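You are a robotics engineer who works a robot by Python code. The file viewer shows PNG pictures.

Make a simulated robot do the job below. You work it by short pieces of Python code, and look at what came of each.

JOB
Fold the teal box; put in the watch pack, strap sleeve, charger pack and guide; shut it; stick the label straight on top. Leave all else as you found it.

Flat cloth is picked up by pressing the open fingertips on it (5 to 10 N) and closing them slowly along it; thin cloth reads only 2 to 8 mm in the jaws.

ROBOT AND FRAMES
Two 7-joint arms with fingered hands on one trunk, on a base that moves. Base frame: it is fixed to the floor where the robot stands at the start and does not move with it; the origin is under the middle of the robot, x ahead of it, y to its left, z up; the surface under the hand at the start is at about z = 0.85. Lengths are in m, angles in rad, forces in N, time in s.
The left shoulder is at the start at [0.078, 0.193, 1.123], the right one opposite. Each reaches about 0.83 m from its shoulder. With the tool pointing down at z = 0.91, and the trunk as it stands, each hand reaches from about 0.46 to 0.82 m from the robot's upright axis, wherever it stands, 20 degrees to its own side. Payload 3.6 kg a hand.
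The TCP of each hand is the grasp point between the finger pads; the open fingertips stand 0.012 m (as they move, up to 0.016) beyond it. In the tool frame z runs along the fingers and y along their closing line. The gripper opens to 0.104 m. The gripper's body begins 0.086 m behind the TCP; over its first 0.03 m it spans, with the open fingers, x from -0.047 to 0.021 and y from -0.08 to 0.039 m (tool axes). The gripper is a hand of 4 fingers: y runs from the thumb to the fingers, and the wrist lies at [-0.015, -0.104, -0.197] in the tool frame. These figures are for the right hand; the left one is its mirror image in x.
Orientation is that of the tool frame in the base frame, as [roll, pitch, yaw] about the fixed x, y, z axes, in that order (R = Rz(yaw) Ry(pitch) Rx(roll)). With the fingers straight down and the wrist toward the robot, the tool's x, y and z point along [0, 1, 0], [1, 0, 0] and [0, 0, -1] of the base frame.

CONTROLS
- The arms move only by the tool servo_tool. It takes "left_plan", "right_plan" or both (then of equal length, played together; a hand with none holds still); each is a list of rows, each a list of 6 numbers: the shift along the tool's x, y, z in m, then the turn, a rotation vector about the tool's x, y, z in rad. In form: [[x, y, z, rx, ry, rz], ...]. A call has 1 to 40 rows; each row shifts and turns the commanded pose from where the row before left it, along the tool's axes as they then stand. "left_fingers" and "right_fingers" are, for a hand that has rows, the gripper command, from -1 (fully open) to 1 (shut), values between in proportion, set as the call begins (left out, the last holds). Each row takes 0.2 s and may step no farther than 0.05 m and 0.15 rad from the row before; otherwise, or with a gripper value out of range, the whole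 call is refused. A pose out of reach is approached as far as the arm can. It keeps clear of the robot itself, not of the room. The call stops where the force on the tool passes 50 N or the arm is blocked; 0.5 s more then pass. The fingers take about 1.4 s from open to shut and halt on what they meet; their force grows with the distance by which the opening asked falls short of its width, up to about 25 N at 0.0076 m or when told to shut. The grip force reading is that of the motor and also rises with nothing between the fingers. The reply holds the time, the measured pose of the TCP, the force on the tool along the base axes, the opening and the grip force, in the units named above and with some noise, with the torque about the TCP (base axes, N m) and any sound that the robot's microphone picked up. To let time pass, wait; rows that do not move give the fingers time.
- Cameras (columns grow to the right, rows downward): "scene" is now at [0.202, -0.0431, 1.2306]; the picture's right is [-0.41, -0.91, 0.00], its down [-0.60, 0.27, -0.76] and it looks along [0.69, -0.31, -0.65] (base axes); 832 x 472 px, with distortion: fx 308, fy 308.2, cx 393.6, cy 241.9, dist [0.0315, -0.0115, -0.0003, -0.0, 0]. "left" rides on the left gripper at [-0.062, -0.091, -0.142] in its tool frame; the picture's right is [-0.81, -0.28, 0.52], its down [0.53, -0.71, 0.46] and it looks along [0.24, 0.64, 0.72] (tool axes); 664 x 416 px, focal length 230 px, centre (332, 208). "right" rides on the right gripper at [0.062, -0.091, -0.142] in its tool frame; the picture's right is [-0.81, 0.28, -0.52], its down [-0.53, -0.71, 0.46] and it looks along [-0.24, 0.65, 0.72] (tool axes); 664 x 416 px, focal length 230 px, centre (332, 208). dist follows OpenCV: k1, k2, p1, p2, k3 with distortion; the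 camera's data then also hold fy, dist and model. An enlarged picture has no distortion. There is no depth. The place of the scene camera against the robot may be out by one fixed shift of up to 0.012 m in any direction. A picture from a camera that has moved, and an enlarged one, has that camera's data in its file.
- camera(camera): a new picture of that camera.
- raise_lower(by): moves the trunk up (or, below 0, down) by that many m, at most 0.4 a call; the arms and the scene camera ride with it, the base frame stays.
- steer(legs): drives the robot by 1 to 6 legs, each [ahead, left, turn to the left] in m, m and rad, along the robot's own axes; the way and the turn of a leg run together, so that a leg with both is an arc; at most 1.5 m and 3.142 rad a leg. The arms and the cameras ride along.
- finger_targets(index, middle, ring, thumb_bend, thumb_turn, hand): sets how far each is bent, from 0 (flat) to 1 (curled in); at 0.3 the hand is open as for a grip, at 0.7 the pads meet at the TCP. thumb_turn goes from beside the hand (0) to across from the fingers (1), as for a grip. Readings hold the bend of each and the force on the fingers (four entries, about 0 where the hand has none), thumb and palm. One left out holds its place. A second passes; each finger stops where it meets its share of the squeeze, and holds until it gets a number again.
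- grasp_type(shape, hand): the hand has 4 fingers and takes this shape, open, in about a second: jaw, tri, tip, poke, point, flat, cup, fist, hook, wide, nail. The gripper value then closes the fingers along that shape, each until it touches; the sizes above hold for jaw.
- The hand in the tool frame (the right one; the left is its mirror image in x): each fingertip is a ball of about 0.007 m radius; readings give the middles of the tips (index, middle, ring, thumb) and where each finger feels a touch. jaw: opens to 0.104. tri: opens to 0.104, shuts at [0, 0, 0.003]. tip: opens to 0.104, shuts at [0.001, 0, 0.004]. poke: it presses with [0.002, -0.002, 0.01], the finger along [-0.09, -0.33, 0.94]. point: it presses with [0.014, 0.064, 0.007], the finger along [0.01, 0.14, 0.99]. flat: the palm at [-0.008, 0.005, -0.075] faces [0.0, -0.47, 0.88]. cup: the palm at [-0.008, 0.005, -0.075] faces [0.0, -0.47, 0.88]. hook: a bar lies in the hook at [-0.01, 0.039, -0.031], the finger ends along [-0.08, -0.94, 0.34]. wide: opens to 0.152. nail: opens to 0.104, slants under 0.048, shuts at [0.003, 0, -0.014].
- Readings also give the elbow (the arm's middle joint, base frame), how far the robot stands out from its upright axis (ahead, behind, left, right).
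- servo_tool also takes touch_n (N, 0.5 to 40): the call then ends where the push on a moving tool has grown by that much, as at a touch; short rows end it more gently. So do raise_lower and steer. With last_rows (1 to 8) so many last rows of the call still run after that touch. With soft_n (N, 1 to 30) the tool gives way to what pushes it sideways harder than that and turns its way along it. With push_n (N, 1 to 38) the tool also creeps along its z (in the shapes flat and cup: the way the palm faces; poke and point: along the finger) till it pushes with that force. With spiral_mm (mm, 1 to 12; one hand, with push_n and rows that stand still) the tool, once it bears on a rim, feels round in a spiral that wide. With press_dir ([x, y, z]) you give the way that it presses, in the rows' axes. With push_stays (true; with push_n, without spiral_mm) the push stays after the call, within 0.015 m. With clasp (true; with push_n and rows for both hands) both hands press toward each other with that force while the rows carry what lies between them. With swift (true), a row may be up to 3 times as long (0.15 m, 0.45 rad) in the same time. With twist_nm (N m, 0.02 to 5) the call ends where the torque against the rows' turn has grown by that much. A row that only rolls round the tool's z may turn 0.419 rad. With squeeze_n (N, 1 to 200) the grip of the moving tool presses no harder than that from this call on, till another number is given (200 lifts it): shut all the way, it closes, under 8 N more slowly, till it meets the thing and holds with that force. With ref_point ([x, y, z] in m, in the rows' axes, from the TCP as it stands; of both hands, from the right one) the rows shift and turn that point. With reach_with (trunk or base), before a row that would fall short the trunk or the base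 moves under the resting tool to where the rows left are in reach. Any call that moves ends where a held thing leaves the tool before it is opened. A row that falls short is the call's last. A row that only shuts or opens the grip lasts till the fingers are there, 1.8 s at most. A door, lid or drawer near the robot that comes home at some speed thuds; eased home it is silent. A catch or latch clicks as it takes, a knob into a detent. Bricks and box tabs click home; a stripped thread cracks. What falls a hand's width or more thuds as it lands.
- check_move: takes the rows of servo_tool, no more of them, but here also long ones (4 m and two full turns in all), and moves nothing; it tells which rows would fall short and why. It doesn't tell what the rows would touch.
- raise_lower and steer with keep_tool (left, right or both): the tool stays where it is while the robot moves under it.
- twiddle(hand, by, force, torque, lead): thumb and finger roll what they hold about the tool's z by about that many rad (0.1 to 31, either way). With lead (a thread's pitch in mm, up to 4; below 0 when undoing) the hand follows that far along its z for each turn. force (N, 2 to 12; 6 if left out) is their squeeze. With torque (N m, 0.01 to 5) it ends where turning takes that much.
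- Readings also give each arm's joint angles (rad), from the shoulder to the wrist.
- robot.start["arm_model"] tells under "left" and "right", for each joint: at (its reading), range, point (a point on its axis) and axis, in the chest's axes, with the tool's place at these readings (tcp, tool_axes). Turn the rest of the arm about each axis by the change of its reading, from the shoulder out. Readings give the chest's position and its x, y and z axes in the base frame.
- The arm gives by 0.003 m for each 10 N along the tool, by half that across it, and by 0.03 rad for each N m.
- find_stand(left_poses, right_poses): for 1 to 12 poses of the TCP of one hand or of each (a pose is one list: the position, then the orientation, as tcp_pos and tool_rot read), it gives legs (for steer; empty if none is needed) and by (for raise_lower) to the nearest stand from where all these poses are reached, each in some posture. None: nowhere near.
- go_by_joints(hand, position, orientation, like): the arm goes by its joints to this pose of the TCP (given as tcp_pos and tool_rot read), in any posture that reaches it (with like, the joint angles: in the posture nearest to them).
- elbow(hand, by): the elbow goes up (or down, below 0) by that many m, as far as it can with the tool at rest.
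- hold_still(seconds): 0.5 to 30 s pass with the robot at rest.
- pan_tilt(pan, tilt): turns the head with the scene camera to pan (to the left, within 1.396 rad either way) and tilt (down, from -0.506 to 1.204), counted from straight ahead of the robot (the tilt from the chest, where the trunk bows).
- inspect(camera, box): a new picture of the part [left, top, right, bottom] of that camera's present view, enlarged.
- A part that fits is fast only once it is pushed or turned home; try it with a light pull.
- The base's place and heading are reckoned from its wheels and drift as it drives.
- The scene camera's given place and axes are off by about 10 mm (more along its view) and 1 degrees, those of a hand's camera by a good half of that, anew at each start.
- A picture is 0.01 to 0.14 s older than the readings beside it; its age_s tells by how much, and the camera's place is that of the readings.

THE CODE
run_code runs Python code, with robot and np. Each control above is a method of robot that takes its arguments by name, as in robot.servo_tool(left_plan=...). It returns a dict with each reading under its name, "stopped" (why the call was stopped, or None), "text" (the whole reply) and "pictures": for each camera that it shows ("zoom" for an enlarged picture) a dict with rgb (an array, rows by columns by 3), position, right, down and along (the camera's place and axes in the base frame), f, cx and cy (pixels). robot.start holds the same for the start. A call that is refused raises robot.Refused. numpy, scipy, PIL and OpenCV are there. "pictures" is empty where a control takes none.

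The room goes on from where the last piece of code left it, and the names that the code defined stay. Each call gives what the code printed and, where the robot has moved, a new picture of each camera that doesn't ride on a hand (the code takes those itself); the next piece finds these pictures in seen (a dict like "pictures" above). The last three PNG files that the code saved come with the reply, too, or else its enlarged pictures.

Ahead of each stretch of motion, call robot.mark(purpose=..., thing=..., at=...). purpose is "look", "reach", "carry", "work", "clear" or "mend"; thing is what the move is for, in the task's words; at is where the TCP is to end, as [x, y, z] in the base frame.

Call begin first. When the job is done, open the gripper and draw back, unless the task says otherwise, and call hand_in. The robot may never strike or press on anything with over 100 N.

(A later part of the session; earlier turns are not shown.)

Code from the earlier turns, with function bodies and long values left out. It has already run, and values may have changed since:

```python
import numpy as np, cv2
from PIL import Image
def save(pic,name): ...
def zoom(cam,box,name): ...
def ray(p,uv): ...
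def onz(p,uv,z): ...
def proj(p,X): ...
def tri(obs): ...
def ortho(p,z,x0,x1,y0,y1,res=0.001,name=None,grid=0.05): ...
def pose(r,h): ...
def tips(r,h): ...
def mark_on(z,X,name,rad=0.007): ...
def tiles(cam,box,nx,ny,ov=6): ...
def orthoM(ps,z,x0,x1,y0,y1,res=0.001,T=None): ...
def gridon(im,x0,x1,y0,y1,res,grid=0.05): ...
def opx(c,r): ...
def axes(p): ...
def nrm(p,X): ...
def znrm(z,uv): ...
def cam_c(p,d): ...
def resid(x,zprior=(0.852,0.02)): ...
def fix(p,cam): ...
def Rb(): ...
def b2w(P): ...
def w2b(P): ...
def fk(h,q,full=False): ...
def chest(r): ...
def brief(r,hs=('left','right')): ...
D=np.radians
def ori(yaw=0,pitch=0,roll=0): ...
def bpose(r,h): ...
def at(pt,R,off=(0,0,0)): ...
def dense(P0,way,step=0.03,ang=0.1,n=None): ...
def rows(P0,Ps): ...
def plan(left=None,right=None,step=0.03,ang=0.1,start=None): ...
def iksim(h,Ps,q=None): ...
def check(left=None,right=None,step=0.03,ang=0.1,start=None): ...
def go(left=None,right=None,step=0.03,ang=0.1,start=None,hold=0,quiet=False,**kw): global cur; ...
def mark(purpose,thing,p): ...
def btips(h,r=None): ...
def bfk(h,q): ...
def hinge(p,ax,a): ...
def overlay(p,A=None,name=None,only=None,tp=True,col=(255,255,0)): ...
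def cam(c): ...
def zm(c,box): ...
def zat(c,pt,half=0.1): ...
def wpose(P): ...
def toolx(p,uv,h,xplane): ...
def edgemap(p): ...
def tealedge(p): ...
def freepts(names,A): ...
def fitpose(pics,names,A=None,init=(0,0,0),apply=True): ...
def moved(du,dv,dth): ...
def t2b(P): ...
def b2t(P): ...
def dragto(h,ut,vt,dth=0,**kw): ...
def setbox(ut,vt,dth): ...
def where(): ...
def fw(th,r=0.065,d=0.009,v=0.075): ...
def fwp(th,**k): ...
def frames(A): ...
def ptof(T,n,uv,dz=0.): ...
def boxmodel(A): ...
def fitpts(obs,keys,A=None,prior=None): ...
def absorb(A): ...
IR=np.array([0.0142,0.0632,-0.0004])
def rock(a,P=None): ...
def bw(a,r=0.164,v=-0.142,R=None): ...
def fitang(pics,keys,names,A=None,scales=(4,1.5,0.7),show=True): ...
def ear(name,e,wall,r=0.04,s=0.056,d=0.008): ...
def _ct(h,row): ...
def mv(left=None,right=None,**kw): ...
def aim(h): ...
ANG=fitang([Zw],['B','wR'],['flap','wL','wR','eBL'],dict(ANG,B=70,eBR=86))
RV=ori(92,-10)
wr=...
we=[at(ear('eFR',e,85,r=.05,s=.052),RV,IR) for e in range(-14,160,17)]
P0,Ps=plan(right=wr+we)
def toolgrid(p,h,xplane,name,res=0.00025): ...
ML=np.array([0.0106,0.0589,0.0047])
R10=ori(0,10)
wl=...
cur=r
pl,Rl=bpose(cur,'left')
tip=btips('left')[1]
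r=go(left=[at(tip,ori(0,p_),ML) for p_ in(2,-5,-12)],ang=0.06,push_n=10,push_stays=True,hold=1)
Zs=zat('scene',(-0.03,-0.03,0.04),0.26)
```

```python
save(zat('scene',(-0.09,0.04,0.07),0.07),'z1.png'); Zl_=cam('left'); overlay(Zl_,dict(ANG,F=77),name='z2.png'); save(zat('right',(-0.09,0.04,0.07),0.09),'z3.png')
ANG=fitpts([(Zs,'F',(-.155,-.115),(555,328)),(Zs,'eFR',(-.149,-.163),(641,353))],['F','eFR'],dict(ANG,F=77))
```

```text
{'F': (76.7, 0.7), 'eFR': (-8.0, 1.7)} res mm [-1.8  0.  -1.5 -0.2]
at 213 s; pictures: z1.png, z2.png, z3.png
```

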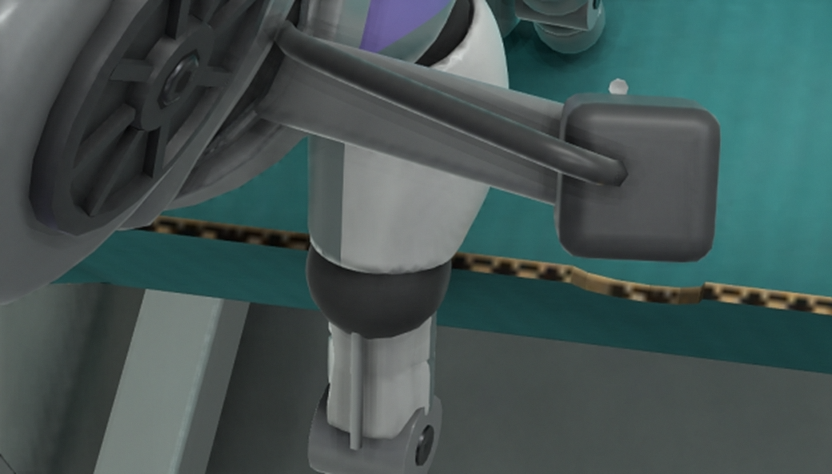

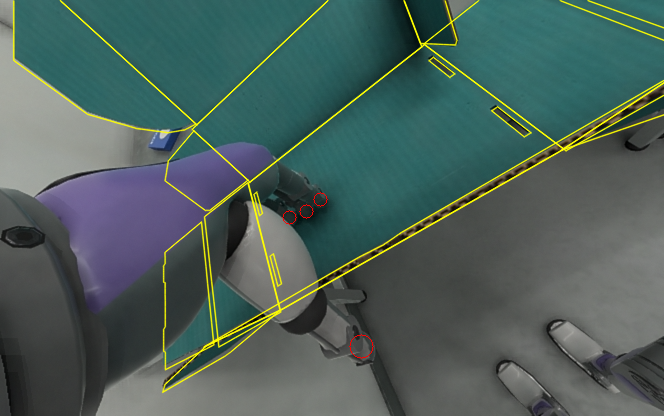

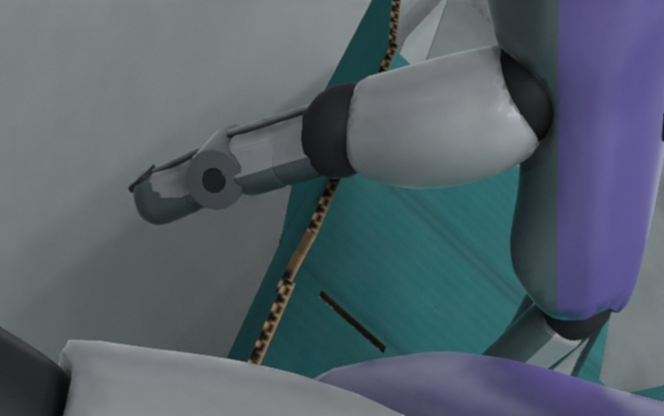

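```python
ANG.update(F=77,eFR=-10)
w0=[at(ear('eFR',-30,77,r=.052,s=.052),RV,IR)]
we=[at(ear('eFR',e,f,r=.05,s=.052),RV,IR) for e,f in((-12,78),(8,82),(28,84),(48,84),(68,82),(88,80),(108,78),(126,77),(143,77),(158,77))]
print(np.array([w[0]+w[1]@IR for w in w0+we])); check(right=w0+we)
mark('work','teal box front right ear',we[-1][0]); r=mv(right=w0+we,step=0.014,hold=1); print(r.get('right_touch'),btips('right')[0]); brief(r,['left'])
Zs=zat('scene',(-0.05,-0.07,0.05),0.15); overlay(Zs,dict(ANG,eFR=158),name='z1.png'); overlay(cam('left'),dict(ANG,eFR=158),name='z2.png')
```

```text
[[-0.1203 -0.156   0.0443]
 [-0.1051 -0.1642  0.046 ]
 [-0.0841 -0.1676  0.0504]
 [-0.0645 -0.1647  0.0525]
 [-0.0486 -0.1557  0.0542]
 [-0.0387 -0.1419  0.0568]
 [-0.0343 -0.1248  0.0592]
 [-0.0361 -0.1065  0.0607]
 [-0.0422 -0.0909  0.0602]
 [-0.051  -0.0783  0.0582]
 [-0.0615 -0.0698  0.0558]]
right 12 rows; sim q [ 0.71  0.68 -0.74  2.06  1.05 -1.43 -0.44] err 0.0 elbow end [-0.162 -0.448  0.215] v range [-0.549 -0.448] min w 0.215 wrist [-0.028 -0.2    0.279]
every row is in reach
right 
right tcp(b) [-0.0444 -0.1319  0.0658] F(b) [-0.4 -0.6  0.1] gap 0.1385 ff [0.8, 0.0, 0.0, 0.0, 0.0, 0.0] elbow(b) [-0.16  -0.445  0.216] q [0.717, 0.684, -0.75, 2.061, 1.047, -1.431, -0.431]
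[[0.0173, 0.0672, 0.0058], None, None, None] [-0.0593 -0.0713  0.0548]
left tcp(b) [-0.0688  0.0441  0.025 ] F(b) [-3.1 -1.3  9.9] gap 0.0972 ff [0.1, 10.4, 0.0, 0.0, 0.5, 0.0] elbow(b) [-0.383  0.17   0.14 ] q [0.382, 0.326, -0.541, 2.096, 0.188, -1.602, 0.414]
at 220 s; pictures: scene, z1.png, z2.png
```

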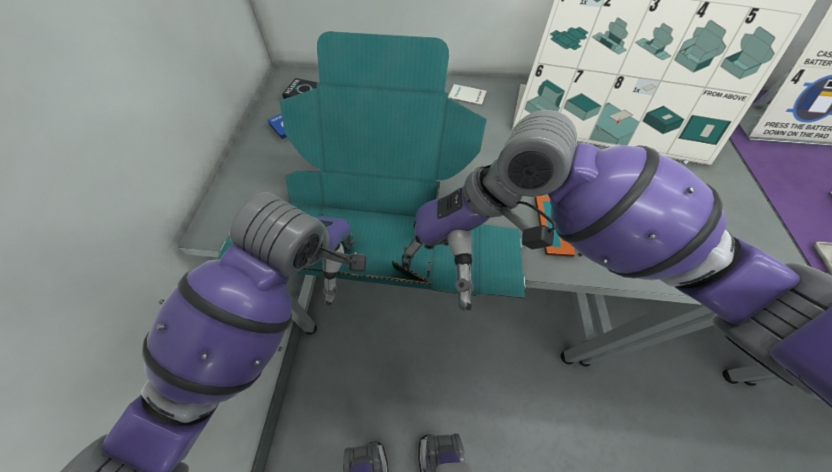

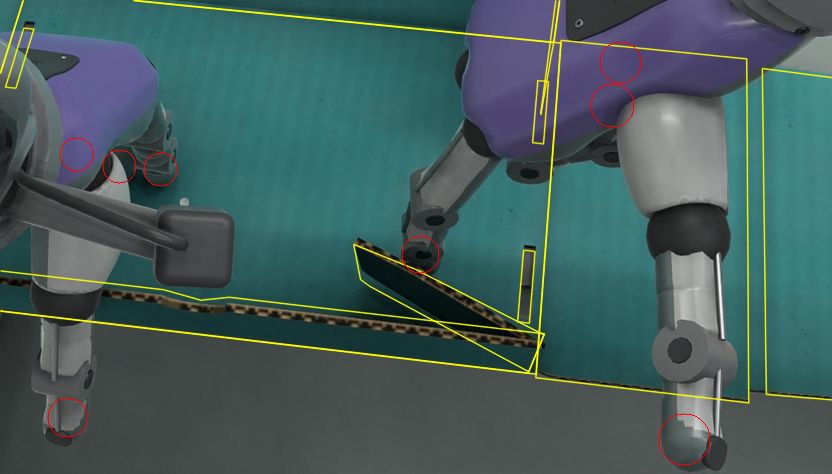

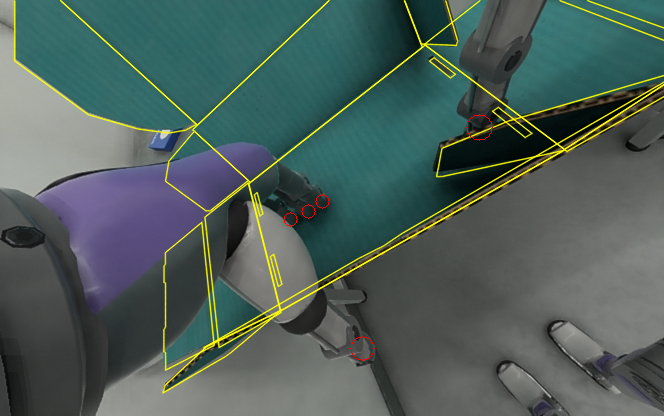

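```python
r=mv(right=[at(ear('eFR',163,74,r=.05,s=.052),RV,IR)],step=0.005); print(r.get('right_touch'),btips('right')[0])
wb=[at(ear('eFR',e,75,r=r_,s=.052),RV,IR) for e,r_ in((140,.05),(115,.05),(92,.052),(70,.056))]
RS=ori(45,45)
wb+=[at((-0.06,-0.19,0.075),ori(80,3),IR),at((-0.10,-0.25,0.04),ori(55,33),IR),at((-0.105,-0.265,-0.015),RS,IR),at((-0.09,-0.26,-0.036),RS,IR),at((-0.056,-0.24,-0.036),RS,IR)]
def sw(a,r,u,sg=-1): return np.array([u,sg*(0.118+r*np.cos(D(a))),0.001+r*np.sin(D(a))])
wu=[at(sw(a,r_,u),ori(y_,p_),IR) for a,r_,u,y_,p_ in((-8,.125,-.056,45,45),(3,.125,-.054,47,45),(16,.125,-.045,53,44),(30,.126,-.035,61,43),(45,.128,-.028,69,41),(60,.131,-.022,77,39),(75,.135,-.018,84,37),(90,.138,-.016,90,35))]
check(right=wb+wu)
P0,Ps=plan(right=wb+wu); S_=iksim('right',Ps['right']); print(np.round([np.r_[s[0],s[1][3],s[1][5]] for s in S_][::3],2))
```

```text
right tcp(b) [-0.0525 -0.1287  0.0651] F(b) [ 1.2  0.3 -0.1] gap 0.1389 ff [0.7, 0.1, 0.0, 0.1, 0.0, 0.0] elbow(b) [-0.163 -0.451  0.217] q [0.705, 0.688, -0.752, 2.086, 1.04, -1.426, -0.422]
[[0.0184, 0.068, 0.0058], None, None, None] [-0.0679 -0.0682  0.0547]
right 35 rows; sim q [ 0.34  0.86 -0.33  1.79  2.04 -0.99 -1.36] err 0.0002 elbow end [-0.234 -0.517  0.226] v range [-0.604 -0.42 ] min w 0.163 wrist [ 0.013 -0.368  0.204]
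every row is in reach
right 
[[ 0.73  0.71 -0.72  2.05  1.09 -1.43 -0.47 -0.16 -0.45  0.22 -0.02 -0.21  0.28]
 [ 0.65  0.89 -0.62  2.09  1.22 -1.38 -0.57 -0.18 -0.5   0.25 -0.01 -0.27  0.29]
 [ 0.29  1.13 -0.4   2.18  1.36 -1.   -0.61 -0.24 -0.56  0.29 -0.05 -0.35  0.27]
 [-0.3   1.36 -0.14  2.2   1.58 -0.39 -0.81 -0.27 -0.6   0.36 -0.11 -0.41  0.23]
 [-0.64  0.92  0.17  2.11  2.   -0.44 -1.49 -0.4  -0.58  0.29 -0.17 -0.45  0.16]
 [-0.6   0.46  0.26  1.87  2.22 -0.73 -1.95 -0.48 -0.49  0.23 -0.24 -0.47  0.08]
 [-0.39  0.25  0.28  1.48  2.33 -0.96 -2.25 -0.47 -0.42  0.17 -0.25 -0.46 -0.02]
 [-0.36  0.28  0.23  1.57  2.29 -0.84 -2.15 -0.45 -0.43  0.17 -0.22 -0.44  0.  ]
 [-0.38  0.47  0.21  1.73  2.26 -0.81 -1.95 -0.43 -0.48  0.19 -0.18 -0.46  0.06]
 [-0.28  0.68  0.13  1.79  2.23 -0.84 -1.76 -0.38 -0.52  0.21 -0.11 -0.46  0.11]
 [-0.07  0.85 -0.02  1.82  2.18 -0.89 -1.57 -0.31 -0.54  0.23 -0.05 -0.44  0.16]
 [ 0.24  0.88 -0.25  1.81  2.08 -0.96 -1.41 -0.25 -0.53  0.23 -0.   -0.39  0.2 ]]
at 223 s; pictures: scene
```

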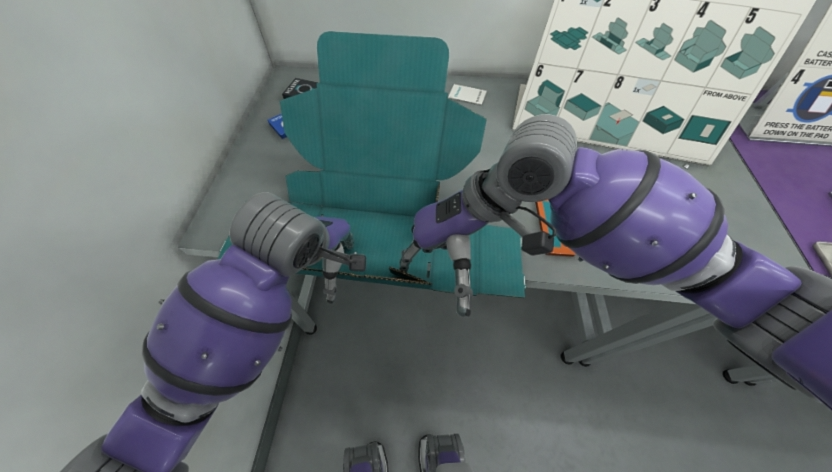

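```python
mark('reach','teal box right side wall',wb[-1][0]); r=mv(right=wb,step=0.025,ang=0.12); print(btips('right')[0]); brief(r,['left'])
Zs=zat('scene',(-0.02,-0.12,0.04),0.2); overlay(Zs,dict(ANG,F=75,eFR=85),name='z1.png'); Zl_=cam('left'); overlay(Zl_,dict(ANG,F=75,eFR=85),name='z2.png')
```

```text
right tcp(b) [-0.0779 -0.2805 -0.0794] F(b) [0.5 0.9 1.3] gap 0.139 ff [0.0, 0.1, 0.0, 0.0, 0.0, 0.0] elbow(b) [-0.445 -0.418  0.161] q [-0.309, 0.251, 0.241, 1.48, 2.267, -0.897, -2.182]
[-0.0569 -0.24   -0.0359]
left tcp(b) [-0.0676  0.0436  0.026 ] F(b) [-3.2  0.4 11.3] gap 0.0993 ff [0.1, 9.9, 0.0, 0.0, 2.5, 0.0] elbow(b) [-0.377  0.172  0.138] q [0.387, 0.325, -0.541, 2.091, 0.19, -1.607, 0.414]
at 228 s; pictures: scene, z1.png, z2.png
```

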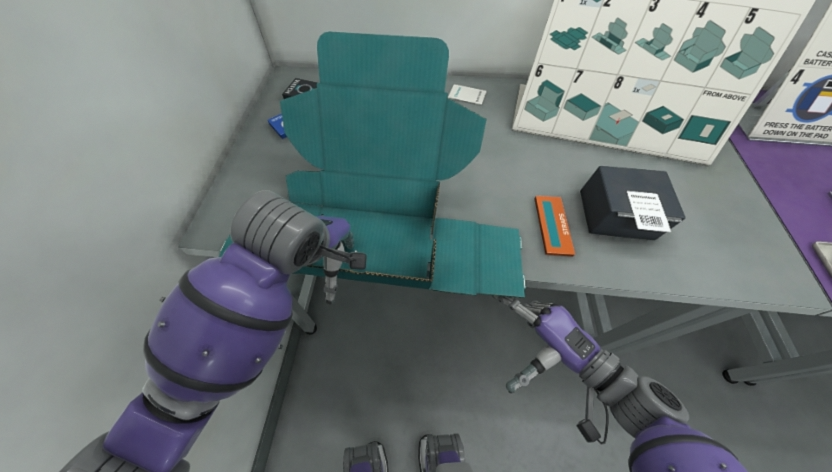

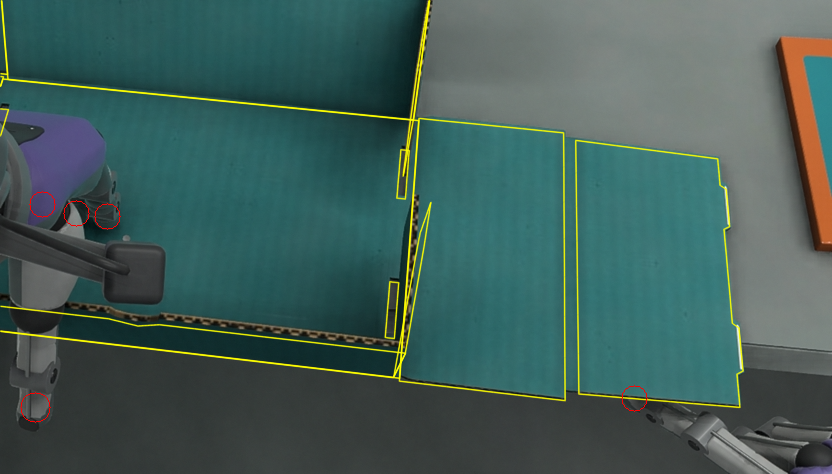

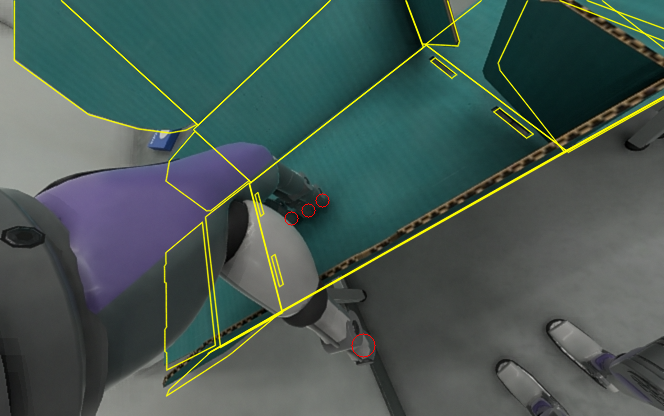

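```python
ANG.update(F=80,eFR=90)
mark('work','teal box right side wall',wu[-1][0]); r=mv(right=wu[:5],step=0.014); print(r.get('right_touch'),btips('right')[0]); brief(r,['left'])
Z1=zat('scene',(-0.0,-0.14,0.06),0.2); overlay(Z1,dict(ANG,oR=35,tR=12,iR=12),name='z1.png')
if 0.4<r['right_finger forces'][0]<4:
    r=mv(right=wu[5:],step=0.014,hold=1); print(r.get('right_touch'),btips('right')[0]); brief(r,['left'])
    Zs=zat('scene',(-0.0,-0.12,0.07),0.2); overlay(Zs,dict(ANG,oR=80,tR=12,iR=12),name='z2.png'); Zl_=cam('left'); overlay(Zl_,dict(ANG,oR=80,tR=12,iR=12),name='z3.png')
```

```text
right tcp(b) [-0.0302 -0.2564  0.0498] F(b) [-1.3 -1.6 -0.9] gap 0.1381 ff [1.1, 0.0, 0.2, 0.0, 0.1, 0.1] elbow(b) [-0.362 -0.523  0.215] q [-0.22, 0.731, 0.11, 1.81, 2.192, -0.864, -1.677]
[[0.0187, 0.0668, 0.0011], None, None, None] [-0.0264 -0.2074  0.0891]
left tcp(b) [-0.0668  0.0452  0.025 ] F(b) [-1.4 -0.4  9.9] gap 0.0977 ff [0.1, 9.2, 0.1, 0.1, 0.6, 0.1] elbow(b) [-0.377  0.171  0.139] q [0.387, 0.325, -0.541, 2.093, 0.188, -1.607, 0.414]
right tcp(b) [-0.0016 -0.1699  0.1031] F(b) [ 0.7 -0.4  0.8] gap 0.1382 ff [0.8, 0.0, 0.0, 0.0, 0.1, 0.0] elbow(b) [-0.238 -0.512  0.22 ] q [0.328, 0.84, -0.297, 1.785, 2.016, -1.012, -1.354]
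[[0.0095, 0.0683, 0.0062], None, None, None] [-0.0153 -0.1194  0.1388]
left tcp(b) [-0.0672  0.0453  0.024 ] F(b) [-2.3  0.6  9.7] gap 0.0967 ff [0.1, 10.1, 0.1, 0.0, 0.0, 0.0] elbow(b) [-0.382  0.17   0.139] q [0.384, 0.325, -0.541, 2.089, 0.187, -1.599, 0.414]
at 235 s; pictures: scene, z1.png, z2.png, z3.png
```

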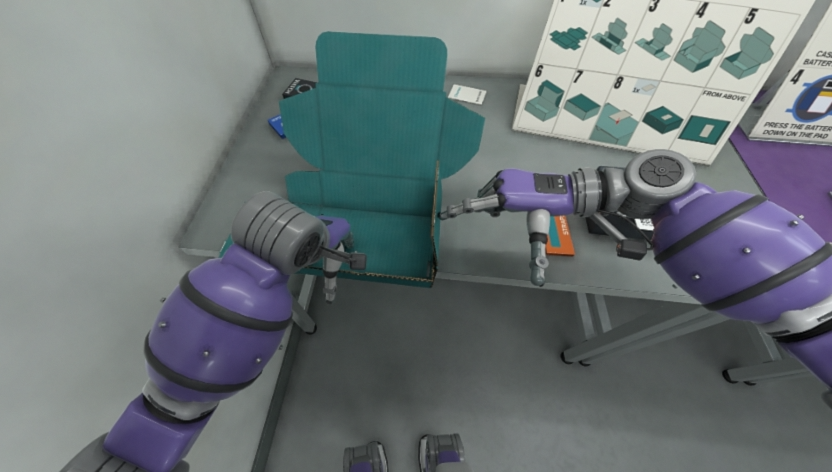

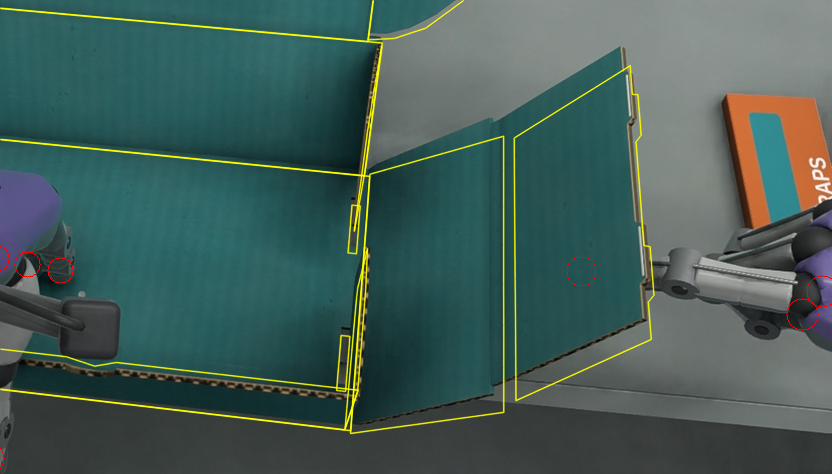

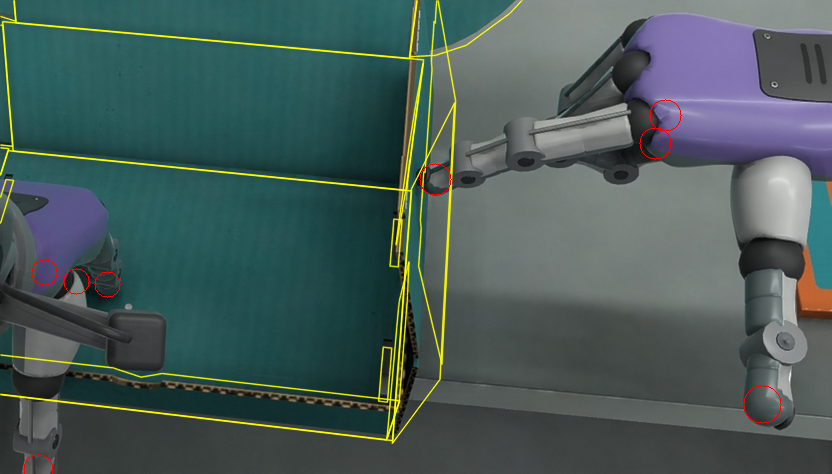

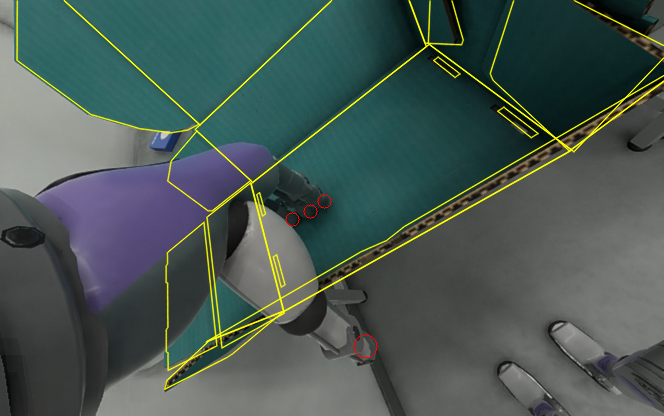

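```python
fitpose([Zs],['s-1R','s1R','eBL','iL'],A=ANG,apply=False)
mark('work','teal box right side wall',bpose(cur,'right')[0])
cur=robot.grasp_type(shape='jaw',hand='right'); brief(cur); print(btips('right'),cur.get('right_touch'))
Zs=zat('scene',(0.0,-0.04,0.05),0.26); overlay(Zs,dict(ANG,oR=88,tR=5,iR=5),name='z1.png'); Zr_=cam('right'); overlay(Zr_,dict(ANG,oR=88,tR=5,iR=5),name='z2.png')
```

```text
fit du,dv,deg [ 0.0054 -0.0011 -1.2278] inliers 19 of 86
left tcp(b) [-0.0674  0.0449  0.0239] F(b) [-0.8 -0.9  9.4] gap 0.0966 ff [0.0, 10.0, 0.1, 0.1, 0.1, 0.0] elbow(b) [-0.382  0.17   0.139] q [0.384, 0.325, -0.541, 2.089, 0.188, -1.599, 0.414]
right tcp(b) [-0.0017 -0.1699  0.103 ] F(b) [-0.1  0.5  0.5] gap 0.0941 ff [0.7, 0.0, 0.0, 0.0, 0.0, 0.0] elbow(b) [-0.24  -0.511  0.223] q [0.325, 0.838, -0.295, 1.785, 2.018, -1.011, -1.358]
[[-0.0092 -0.1201  0.1342]
 [ 0.0089 -0.123   0.13  ]
 [ 0.0267 -0.1253  0.1316]
 [-0.0112 -0.2186  0.0674]] [[0.0106, 0.0652, 0.0073], None, None, None]
at 236 s; pictures: scene, z1.png, z2.png
```

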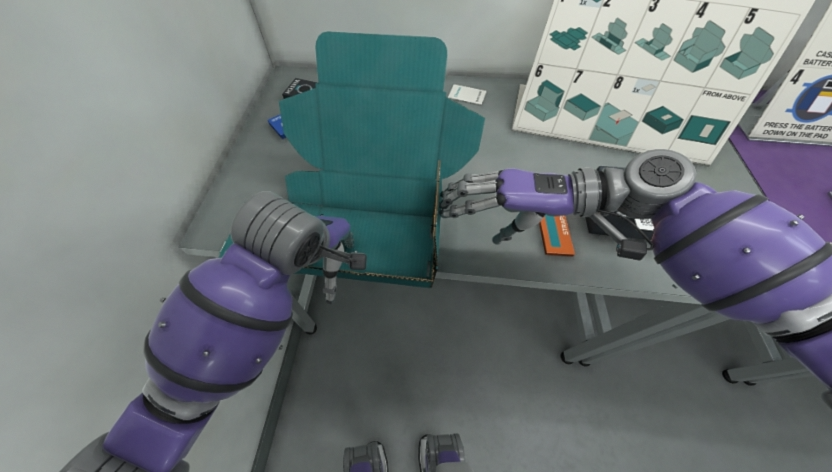

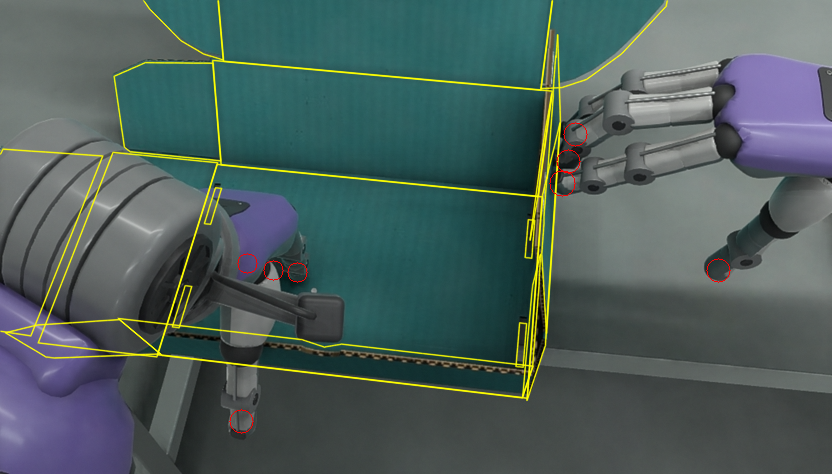

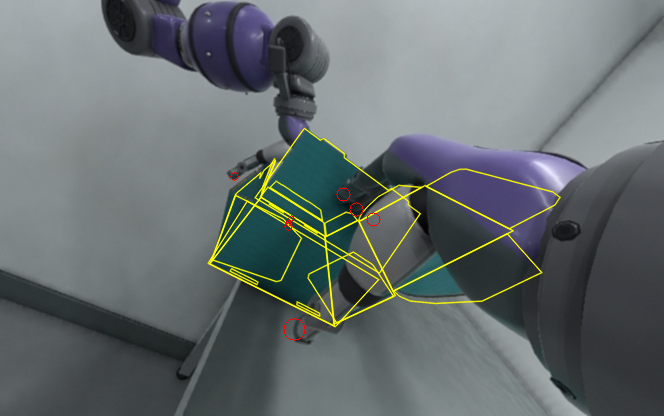

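```python
moved(0.002,0.0005,D(0.4))
MR=np.array([-0.0107,0.0582,0.004])
def iw(ph,r=0.061,u=0.003,sg=-1,d=0.009):
    a=D(ph); return np.array([u,sg*(0.1147-r*np.sin(a)+d*np.cos(a)),0.083+r*np.cos(a)+d*np.sin(a)])
w=[at(iw(ph,r=r_),ori(90,35),MR) for ph,r_ in((12,.056),(25,.059),(38,.061),(51,.061),(62,.061))]
mark('work','teal box right side wall',at(iw(92),ori(90,35),MR)[0])
r=mv(right=w,step=0.009,hold=1); print(r.get('right_touch')); brief(r,['left'])
Z1=zat('scene',(0.02,-0.08,0.07),0.17); overlay(Z1,dict(ANG,oR=90,tR=30,iR=30),name='z1.png',only=['base','B','F','iR','oR','lid','wR']); save(cam('left'),'z2.png'); save(cam('right'),'z3.png')
```

```text
right tcp(b) [-0.0102 -0.1176  0.0877] F(b) [ 0.6 -1.4  1.8] gap 0.0974 ff [0.0, 2.2, 0.2, 0.1, 0.1, 0.0] elbow(b) [-0.23  -0.487  0.203] q [0.4, 0.752, -0.424, 1.794, 1.908, -0.925, -1.297]
[None, [-0.0087, 0.0647, 0.0113], None, None]
left tcp(b) [-0.0685  0.0452  0.0247] F(b) [-2.5 -0.5 10.4] gap 0.0968 ff [0.1, 10.9, 0.0, 0.0, 0.9, 0.0] elbow(b) [-0.38   0.171  0.137] q [0.384, 0.326, -0.539, 2.098, 0.187, -1.6, 0.414]
at 239 s; pictures: scene, z1.png, z2.png, z3.png
```

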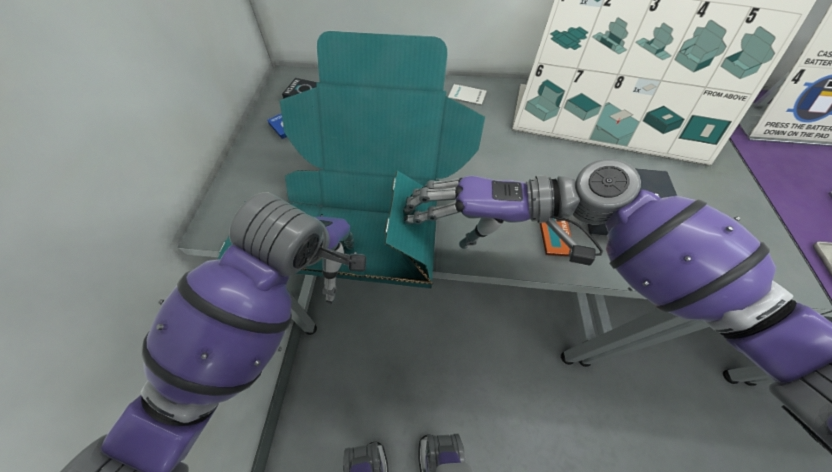

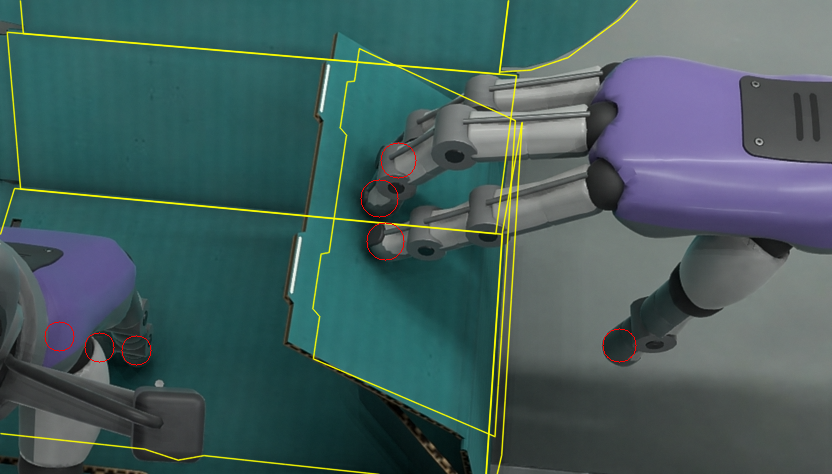

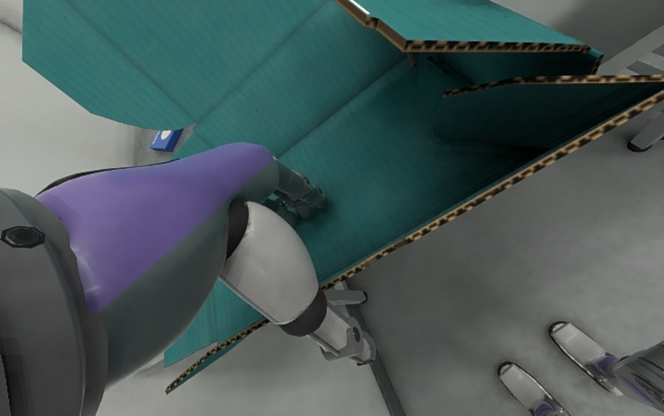

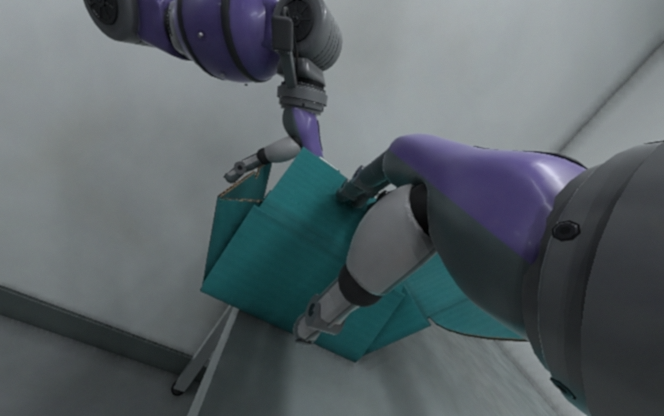

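```python
Zl_=cam('left'); Zr_=cam('right'); Zs=zat('scene',(0.0,0.0,0.04),0.24)
A=dict(ANG,oR=98,tR=25,iR=25,eFR=120,eBR=108,F=78)
save(Zs,'z1.png'); overlay(Zl_,A,'z2.png'); overlay(Zr_,A,'z3.png',only=['base','oR','iR','F','B'])
```

```text
at 241 s; pictures: z1.png, z2.png, z3.png
```

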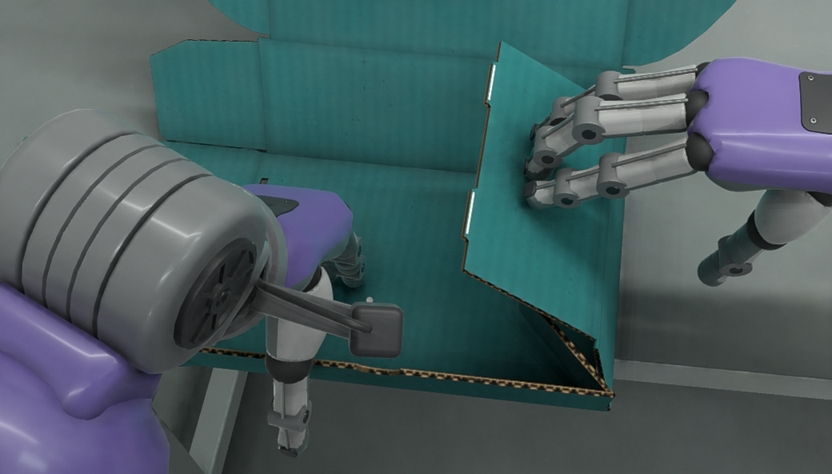

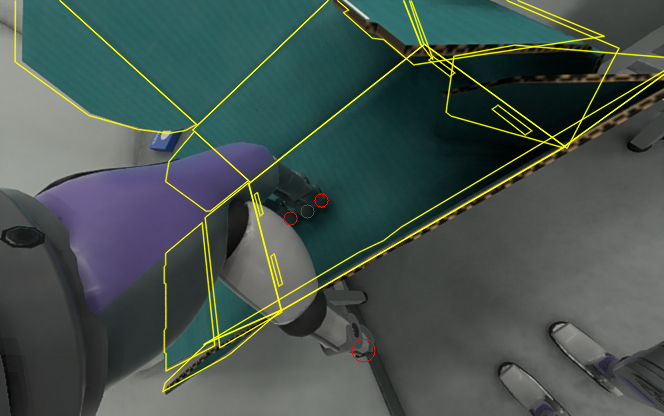

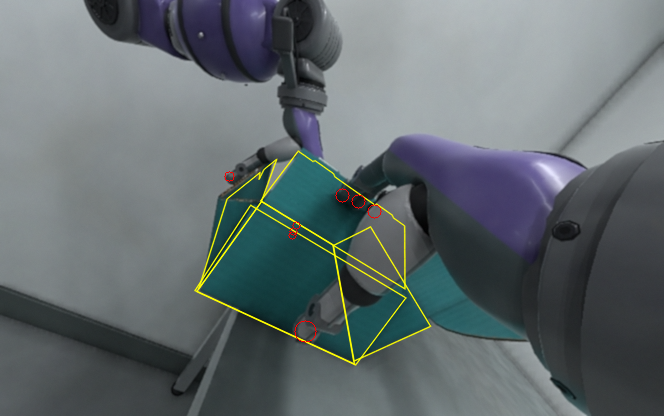

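```python
obs=[(Zs,'base',(-.078,-.118),(610,410)),(Zs,'F',(-.155,-.115),(612,394)),(Zs,'F',(-.155,-.011),(402,372)),(Zs,'iR',(-.071,-.279),(464,271)),(Zs,'iR',(.071,-.279),(501,43)),(Zs,'oR',(-.078,-.197),(597,348)),
(Zs,'B',(.0797,.115),(266,151)),(Zs,'B',(.153,.115),(260,41)),(Zs,'base',(.056,.1117),(263,178)),(Zs,'B',(.155,-.115),(637,72)),
(Zl_,'iR',(-.071,-.279),(406,46)),(Zl_,'oR',(-.078,-.197),(601,57)),(Zl_,'eFR',(-.137,-.187),(443,96)),(Zl_,'eFR',(-.083,-.187),(437,137)),(Zl_,'lid',(.156,.1075),(196,124)),
(Zr_,'base',(-.078,-.118),(201,291)),(Zr_,'base',(.078,-.118),(357,362)),(Zr_,'iR',(-.071,-.279),(301,148)),(Zr_,'oR',(-.078,-.197),(254,207))]
A=fitpts(obs,['du','dv','yaw','F','B','oR','tR','iR','eFR'],A); overlay(Zs,A,'z1.png',tp=False); overlay(Zl_,A,'z2.png',tp=False)
```

```text
{'du': (1.5, 0.4), 'dv': (-0.0, 0.4), 'yaw': (0.1, 0.2), 'F': (72.2, 0.6), 'B': (63.3, 1.5), 'oR': (100.6, 0.6), 'tR': (3.8, 11.8), 'iR': (40.4, 12.0), 'eFR': (137.5, 0.7)} res mm [-1.   0.5  0.7 -0.1 -0.7 -0.6 -0.1 -0.3 -0.5 -0.9 -1.9 -0.6  0.6 -1.  -1.6  0.3  1.1  1.  -2.4 -1.4  1.2  0.3  0.5 -1.2  1.3  0.4 -1.3 -0.4 -0.3
 -0.5 -3.4  0.3 -0.3  2.7  0.3  0.5 -0.7 -1.3]
at 241 s; pictures: z1.png, z2.png
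```

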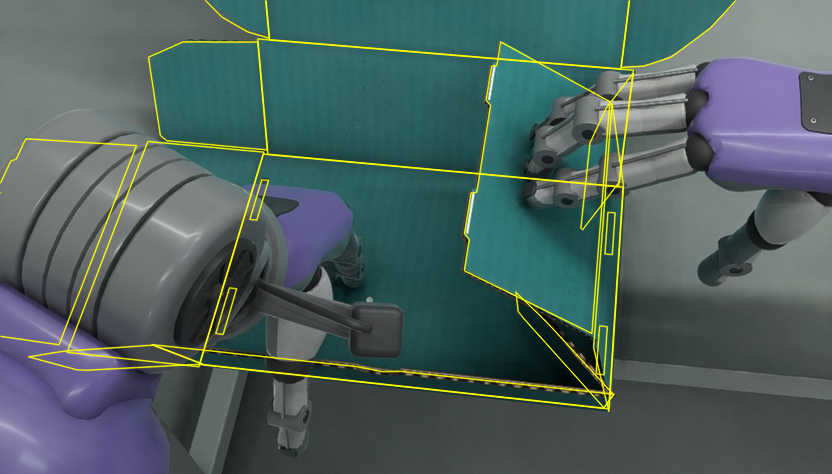

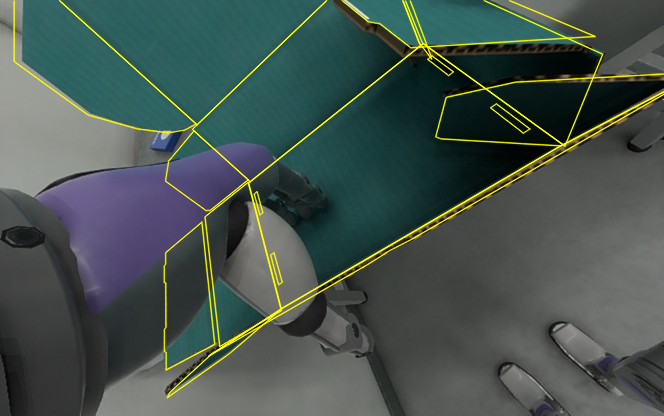

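```python
ANG=absorb(A); ANG.update(eBR=100)
w=[at(iw(ph,r=r_),ori(90,35),MR) for ph,r_ in((45,.06),(28,.059),(12,.058))]
mark('mend','teal box right side wall',w[-1][0]); r=mv(right=w,step=0.012); print(r.get('right_touch'))
mark('work','teal box front wall',bpose(cur,'left')[0]); cur=robot.finger_targets(hand='left',thumb_bend=0.5); brief(cur); print(cur['left_bend'],btips('left'),cur.get('left_touch'))
Zl_=cam('left'); Zs=zat('scene',(-0.02,-0.04,0.05),0.2); A=dict(ANG,F=86,oR=86,tR=8,iR=17,eFR=92)
overlay(Zs,A,'z1.png',only=['F','base','eFR','oR','iR']); overlay(Zl_,A,'z2.png',only=['F','base','eFR','oR','iR'])
```

```text
right tcp(b) [-0.0063 -0.1603  0.113 ] F(b) [-0.3 -0.3 -0.4] gap 0.0974 ff [0.1, 0.5, 0.0, 0.0, 0.0, 0.0] elbow(b) [-0.237 -0.512  0.225] q [0.367, 0.848, -0.321, 1.813, 2.005, -1.005, -1.306]
[None, [-0.0098, 0.063, 0.0107], None, None]
left tcp(b) [-0.0697  0.0454  0.0245] F(b) [-1.  -0.9 10.3] gap 0.0786 ff [0.0, 9.8, 0.1, 0.0, 0.7, 0.1] elbow(b) [-0.383  0.175  0.139] q [0.386, 0.326, -0.539, 2.096, 0.19, -1.602, 0.412]
right tcp(b) [-0.0065 -0.1616  0.1119] F(b) [0.1 0.5 0.2] gap 0.0967 ff [0.0, 0.6, 0.0, 0.0, 0.0, 0.0] elbow(b) [-0.237 -0.508  0.223] q [0.368, 0.846, -0.323, 1.813, 2.005, -1.005, -1.306]
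[0.3, 0.3, 0.3, 0.51, 0.96] [[-0.0135  0.0386  0.0111]
 [-0.0128  0.0557  0.0092]
 [-0.0113  0.073   0.013 ]
 [-0.1051  0.0406  0.0275]] [None, [0.0088, 0.0626, 0.0108], None, [-0.0039, -0.0337, -0.046]]
at 245 s; pictures: scene, z1.png, z2.png
```

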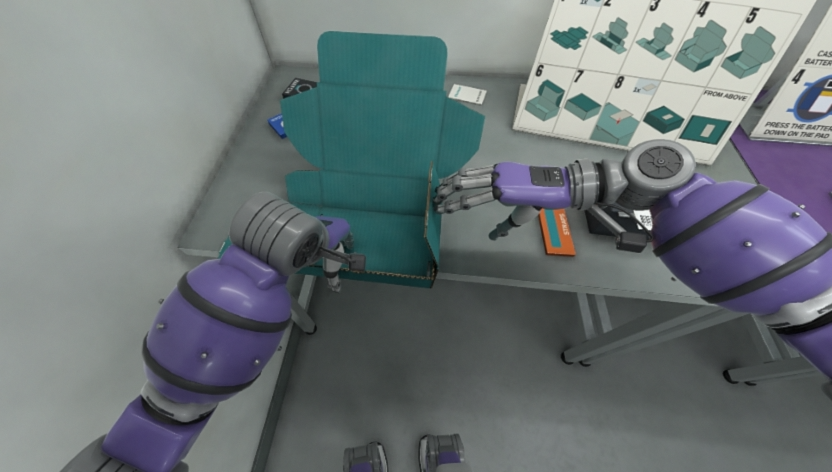

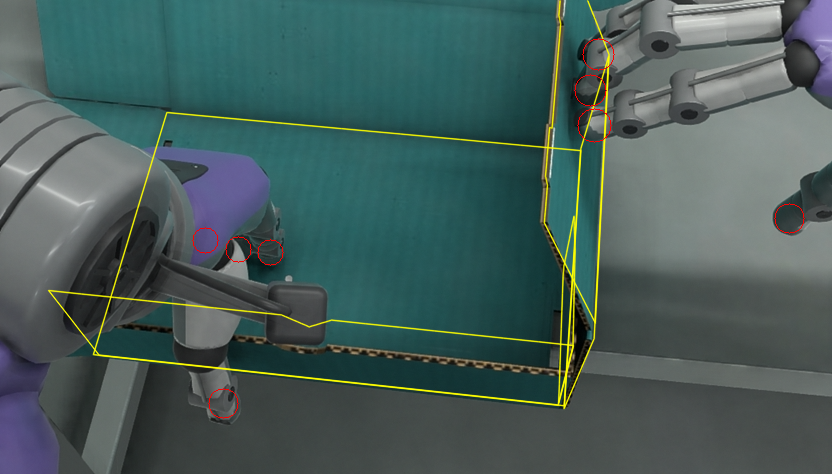

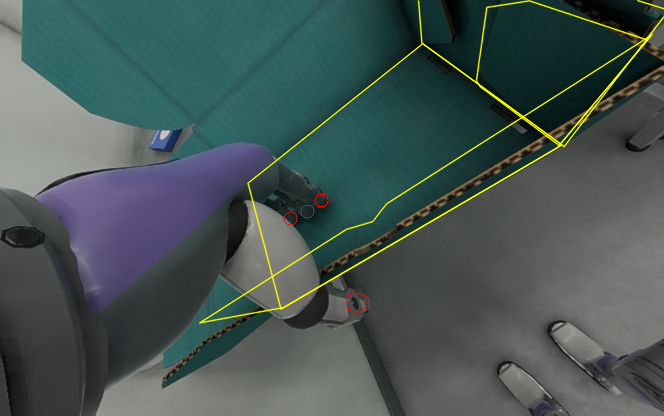

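```python
cur=robot.finger_targets(hand='left',thumb_bend=0.63); brief(cur); print(cur['left_bend'],btips('left'),cur.get('left_touch'))
Zl_=cam('left'); Zs=zat('scene',(-0.02,-0.04,0.05),0.2)
overlay(Zs,A,'z1.png',only=['F','base','eFR','oR','iR']); overlay(Zl_,A,'z2.png',only=['F','base','eFR','oR','iR'])
```

```text
left tcp(b) [-0.0694  0.0451  0.0248] F(b) [-1.  -0.6 10. ] gap 0.0627 ff [0.0, 10.6, 0.1, 0.1, 0.1, 0.1] elbow(b) [-0.384  0.175  0.141] q [0.386, 0.326, -0.539, 2.098, 0.188, -1.6, 0.412]
right tcp(b) [-0.0065 -0.1618  0.1118] F(b) [-0.4 -0.5 -0.2] gap 0.0975 ff [0.0, 0.4, 0.0, 0.0, 0.0, 0.0] elbow(b) [-0.237 -0.508  0.223] q [0.368, 0.846, -0.323, 1.813, 2.005, -1.005, -1.306]
[0.3, 0.3, 0.3, 0.47, 0.99] [[-0.0131  0.0384  0.0117]
 [-0.0125  0.0555  0.0098]
 [-0.011   0.0728  0.0136]
 [-0.0885  0.0436  0.0251]] [None, [0.0087, 0.0621, 0.0123], None, None]
at 248 s; pictures: scene, z1.png, z2.png
```

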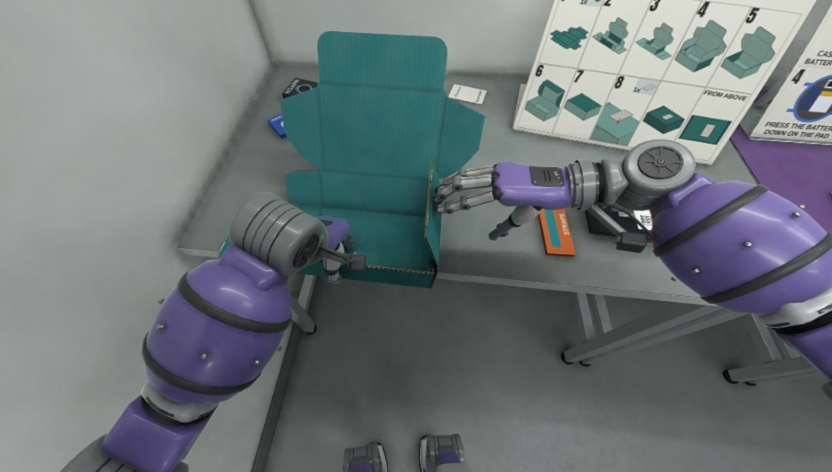

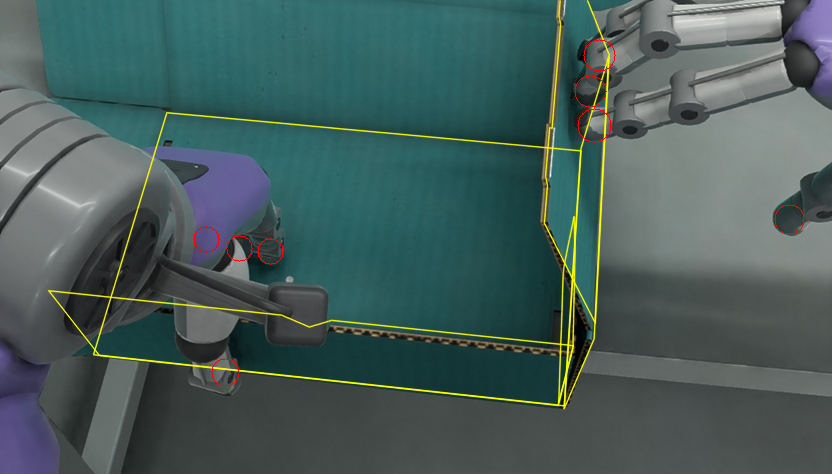

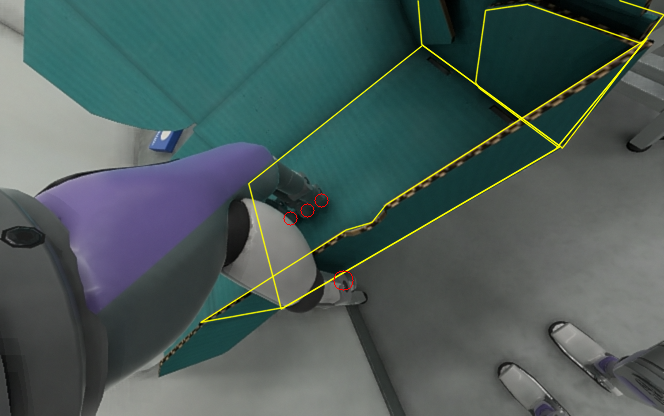

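```python
cur=robot.finger_targets(hand='left',thumb_bend=0.66); print(cur['left_finger forces'],btips('left')[3],cur.get('left_touch'))
w=[at(iw(ph,r=r_,u=-0.003),ori(90,35),MR) for ph,r_ in((25,.059),(38,.061),(50,.061),(60,.061))]
mark('work','teal box right side wall',w[-1][0]); r=mv(right=w,step=0.009,hold=1); print(r.get('right_touch')); brief(r,['left'])
Zl_=cam('left'); Zs=zat('scene',(-0.0,-0.04,0.05),0.2); A=dict(ANG,F=87,oR=91,tR=15,iR=44,eFR=92,B=63)
overlay(Zs,A,'z1.png',only=['F','base','oR','iR','B']); overlay(Zl_,A,'z2.png',only=['F','base','eFR','oR','iR'])
```

```text
[0.1, 11.7, 0.0, 0.0, 4.8, 0.0] [-0.082   0.0435  0.0231] [None, [0.0076, 0.064, 0.0104], None, [-0.0035, -0.0048, 0.0004]]
right tcp(b) [-0.0134 -0.1164  0.0902] F(b) [-0.6 -2.   1.4] gap 0.0974 ff [0.0, 2.2, 0.0, 0.0, 0.0, 0.0] elbow(b) [-0.23  -0.484  0.198] q [0.403, 0.747, -0.415, 1.805, 1.89, -0.937, -1.281]
[None, [-0.0083, 0.0631, 0.0114], None, None]
left tcp(b) [-0.0713  0.0464  0.0231] F(b) [-5.8 -0.6 10. ] gap 0.0543 ff [0.0, 11.7, 0.1, 0.0, 4.7, 0.0] elbow(b) [-0.385  0.175  0.138] q [0.382, 0.33, -0.539, 2.1, 0.188, -1.599, 0.412]
at 254 s; pictures: scene, z1.png, z2.png
```

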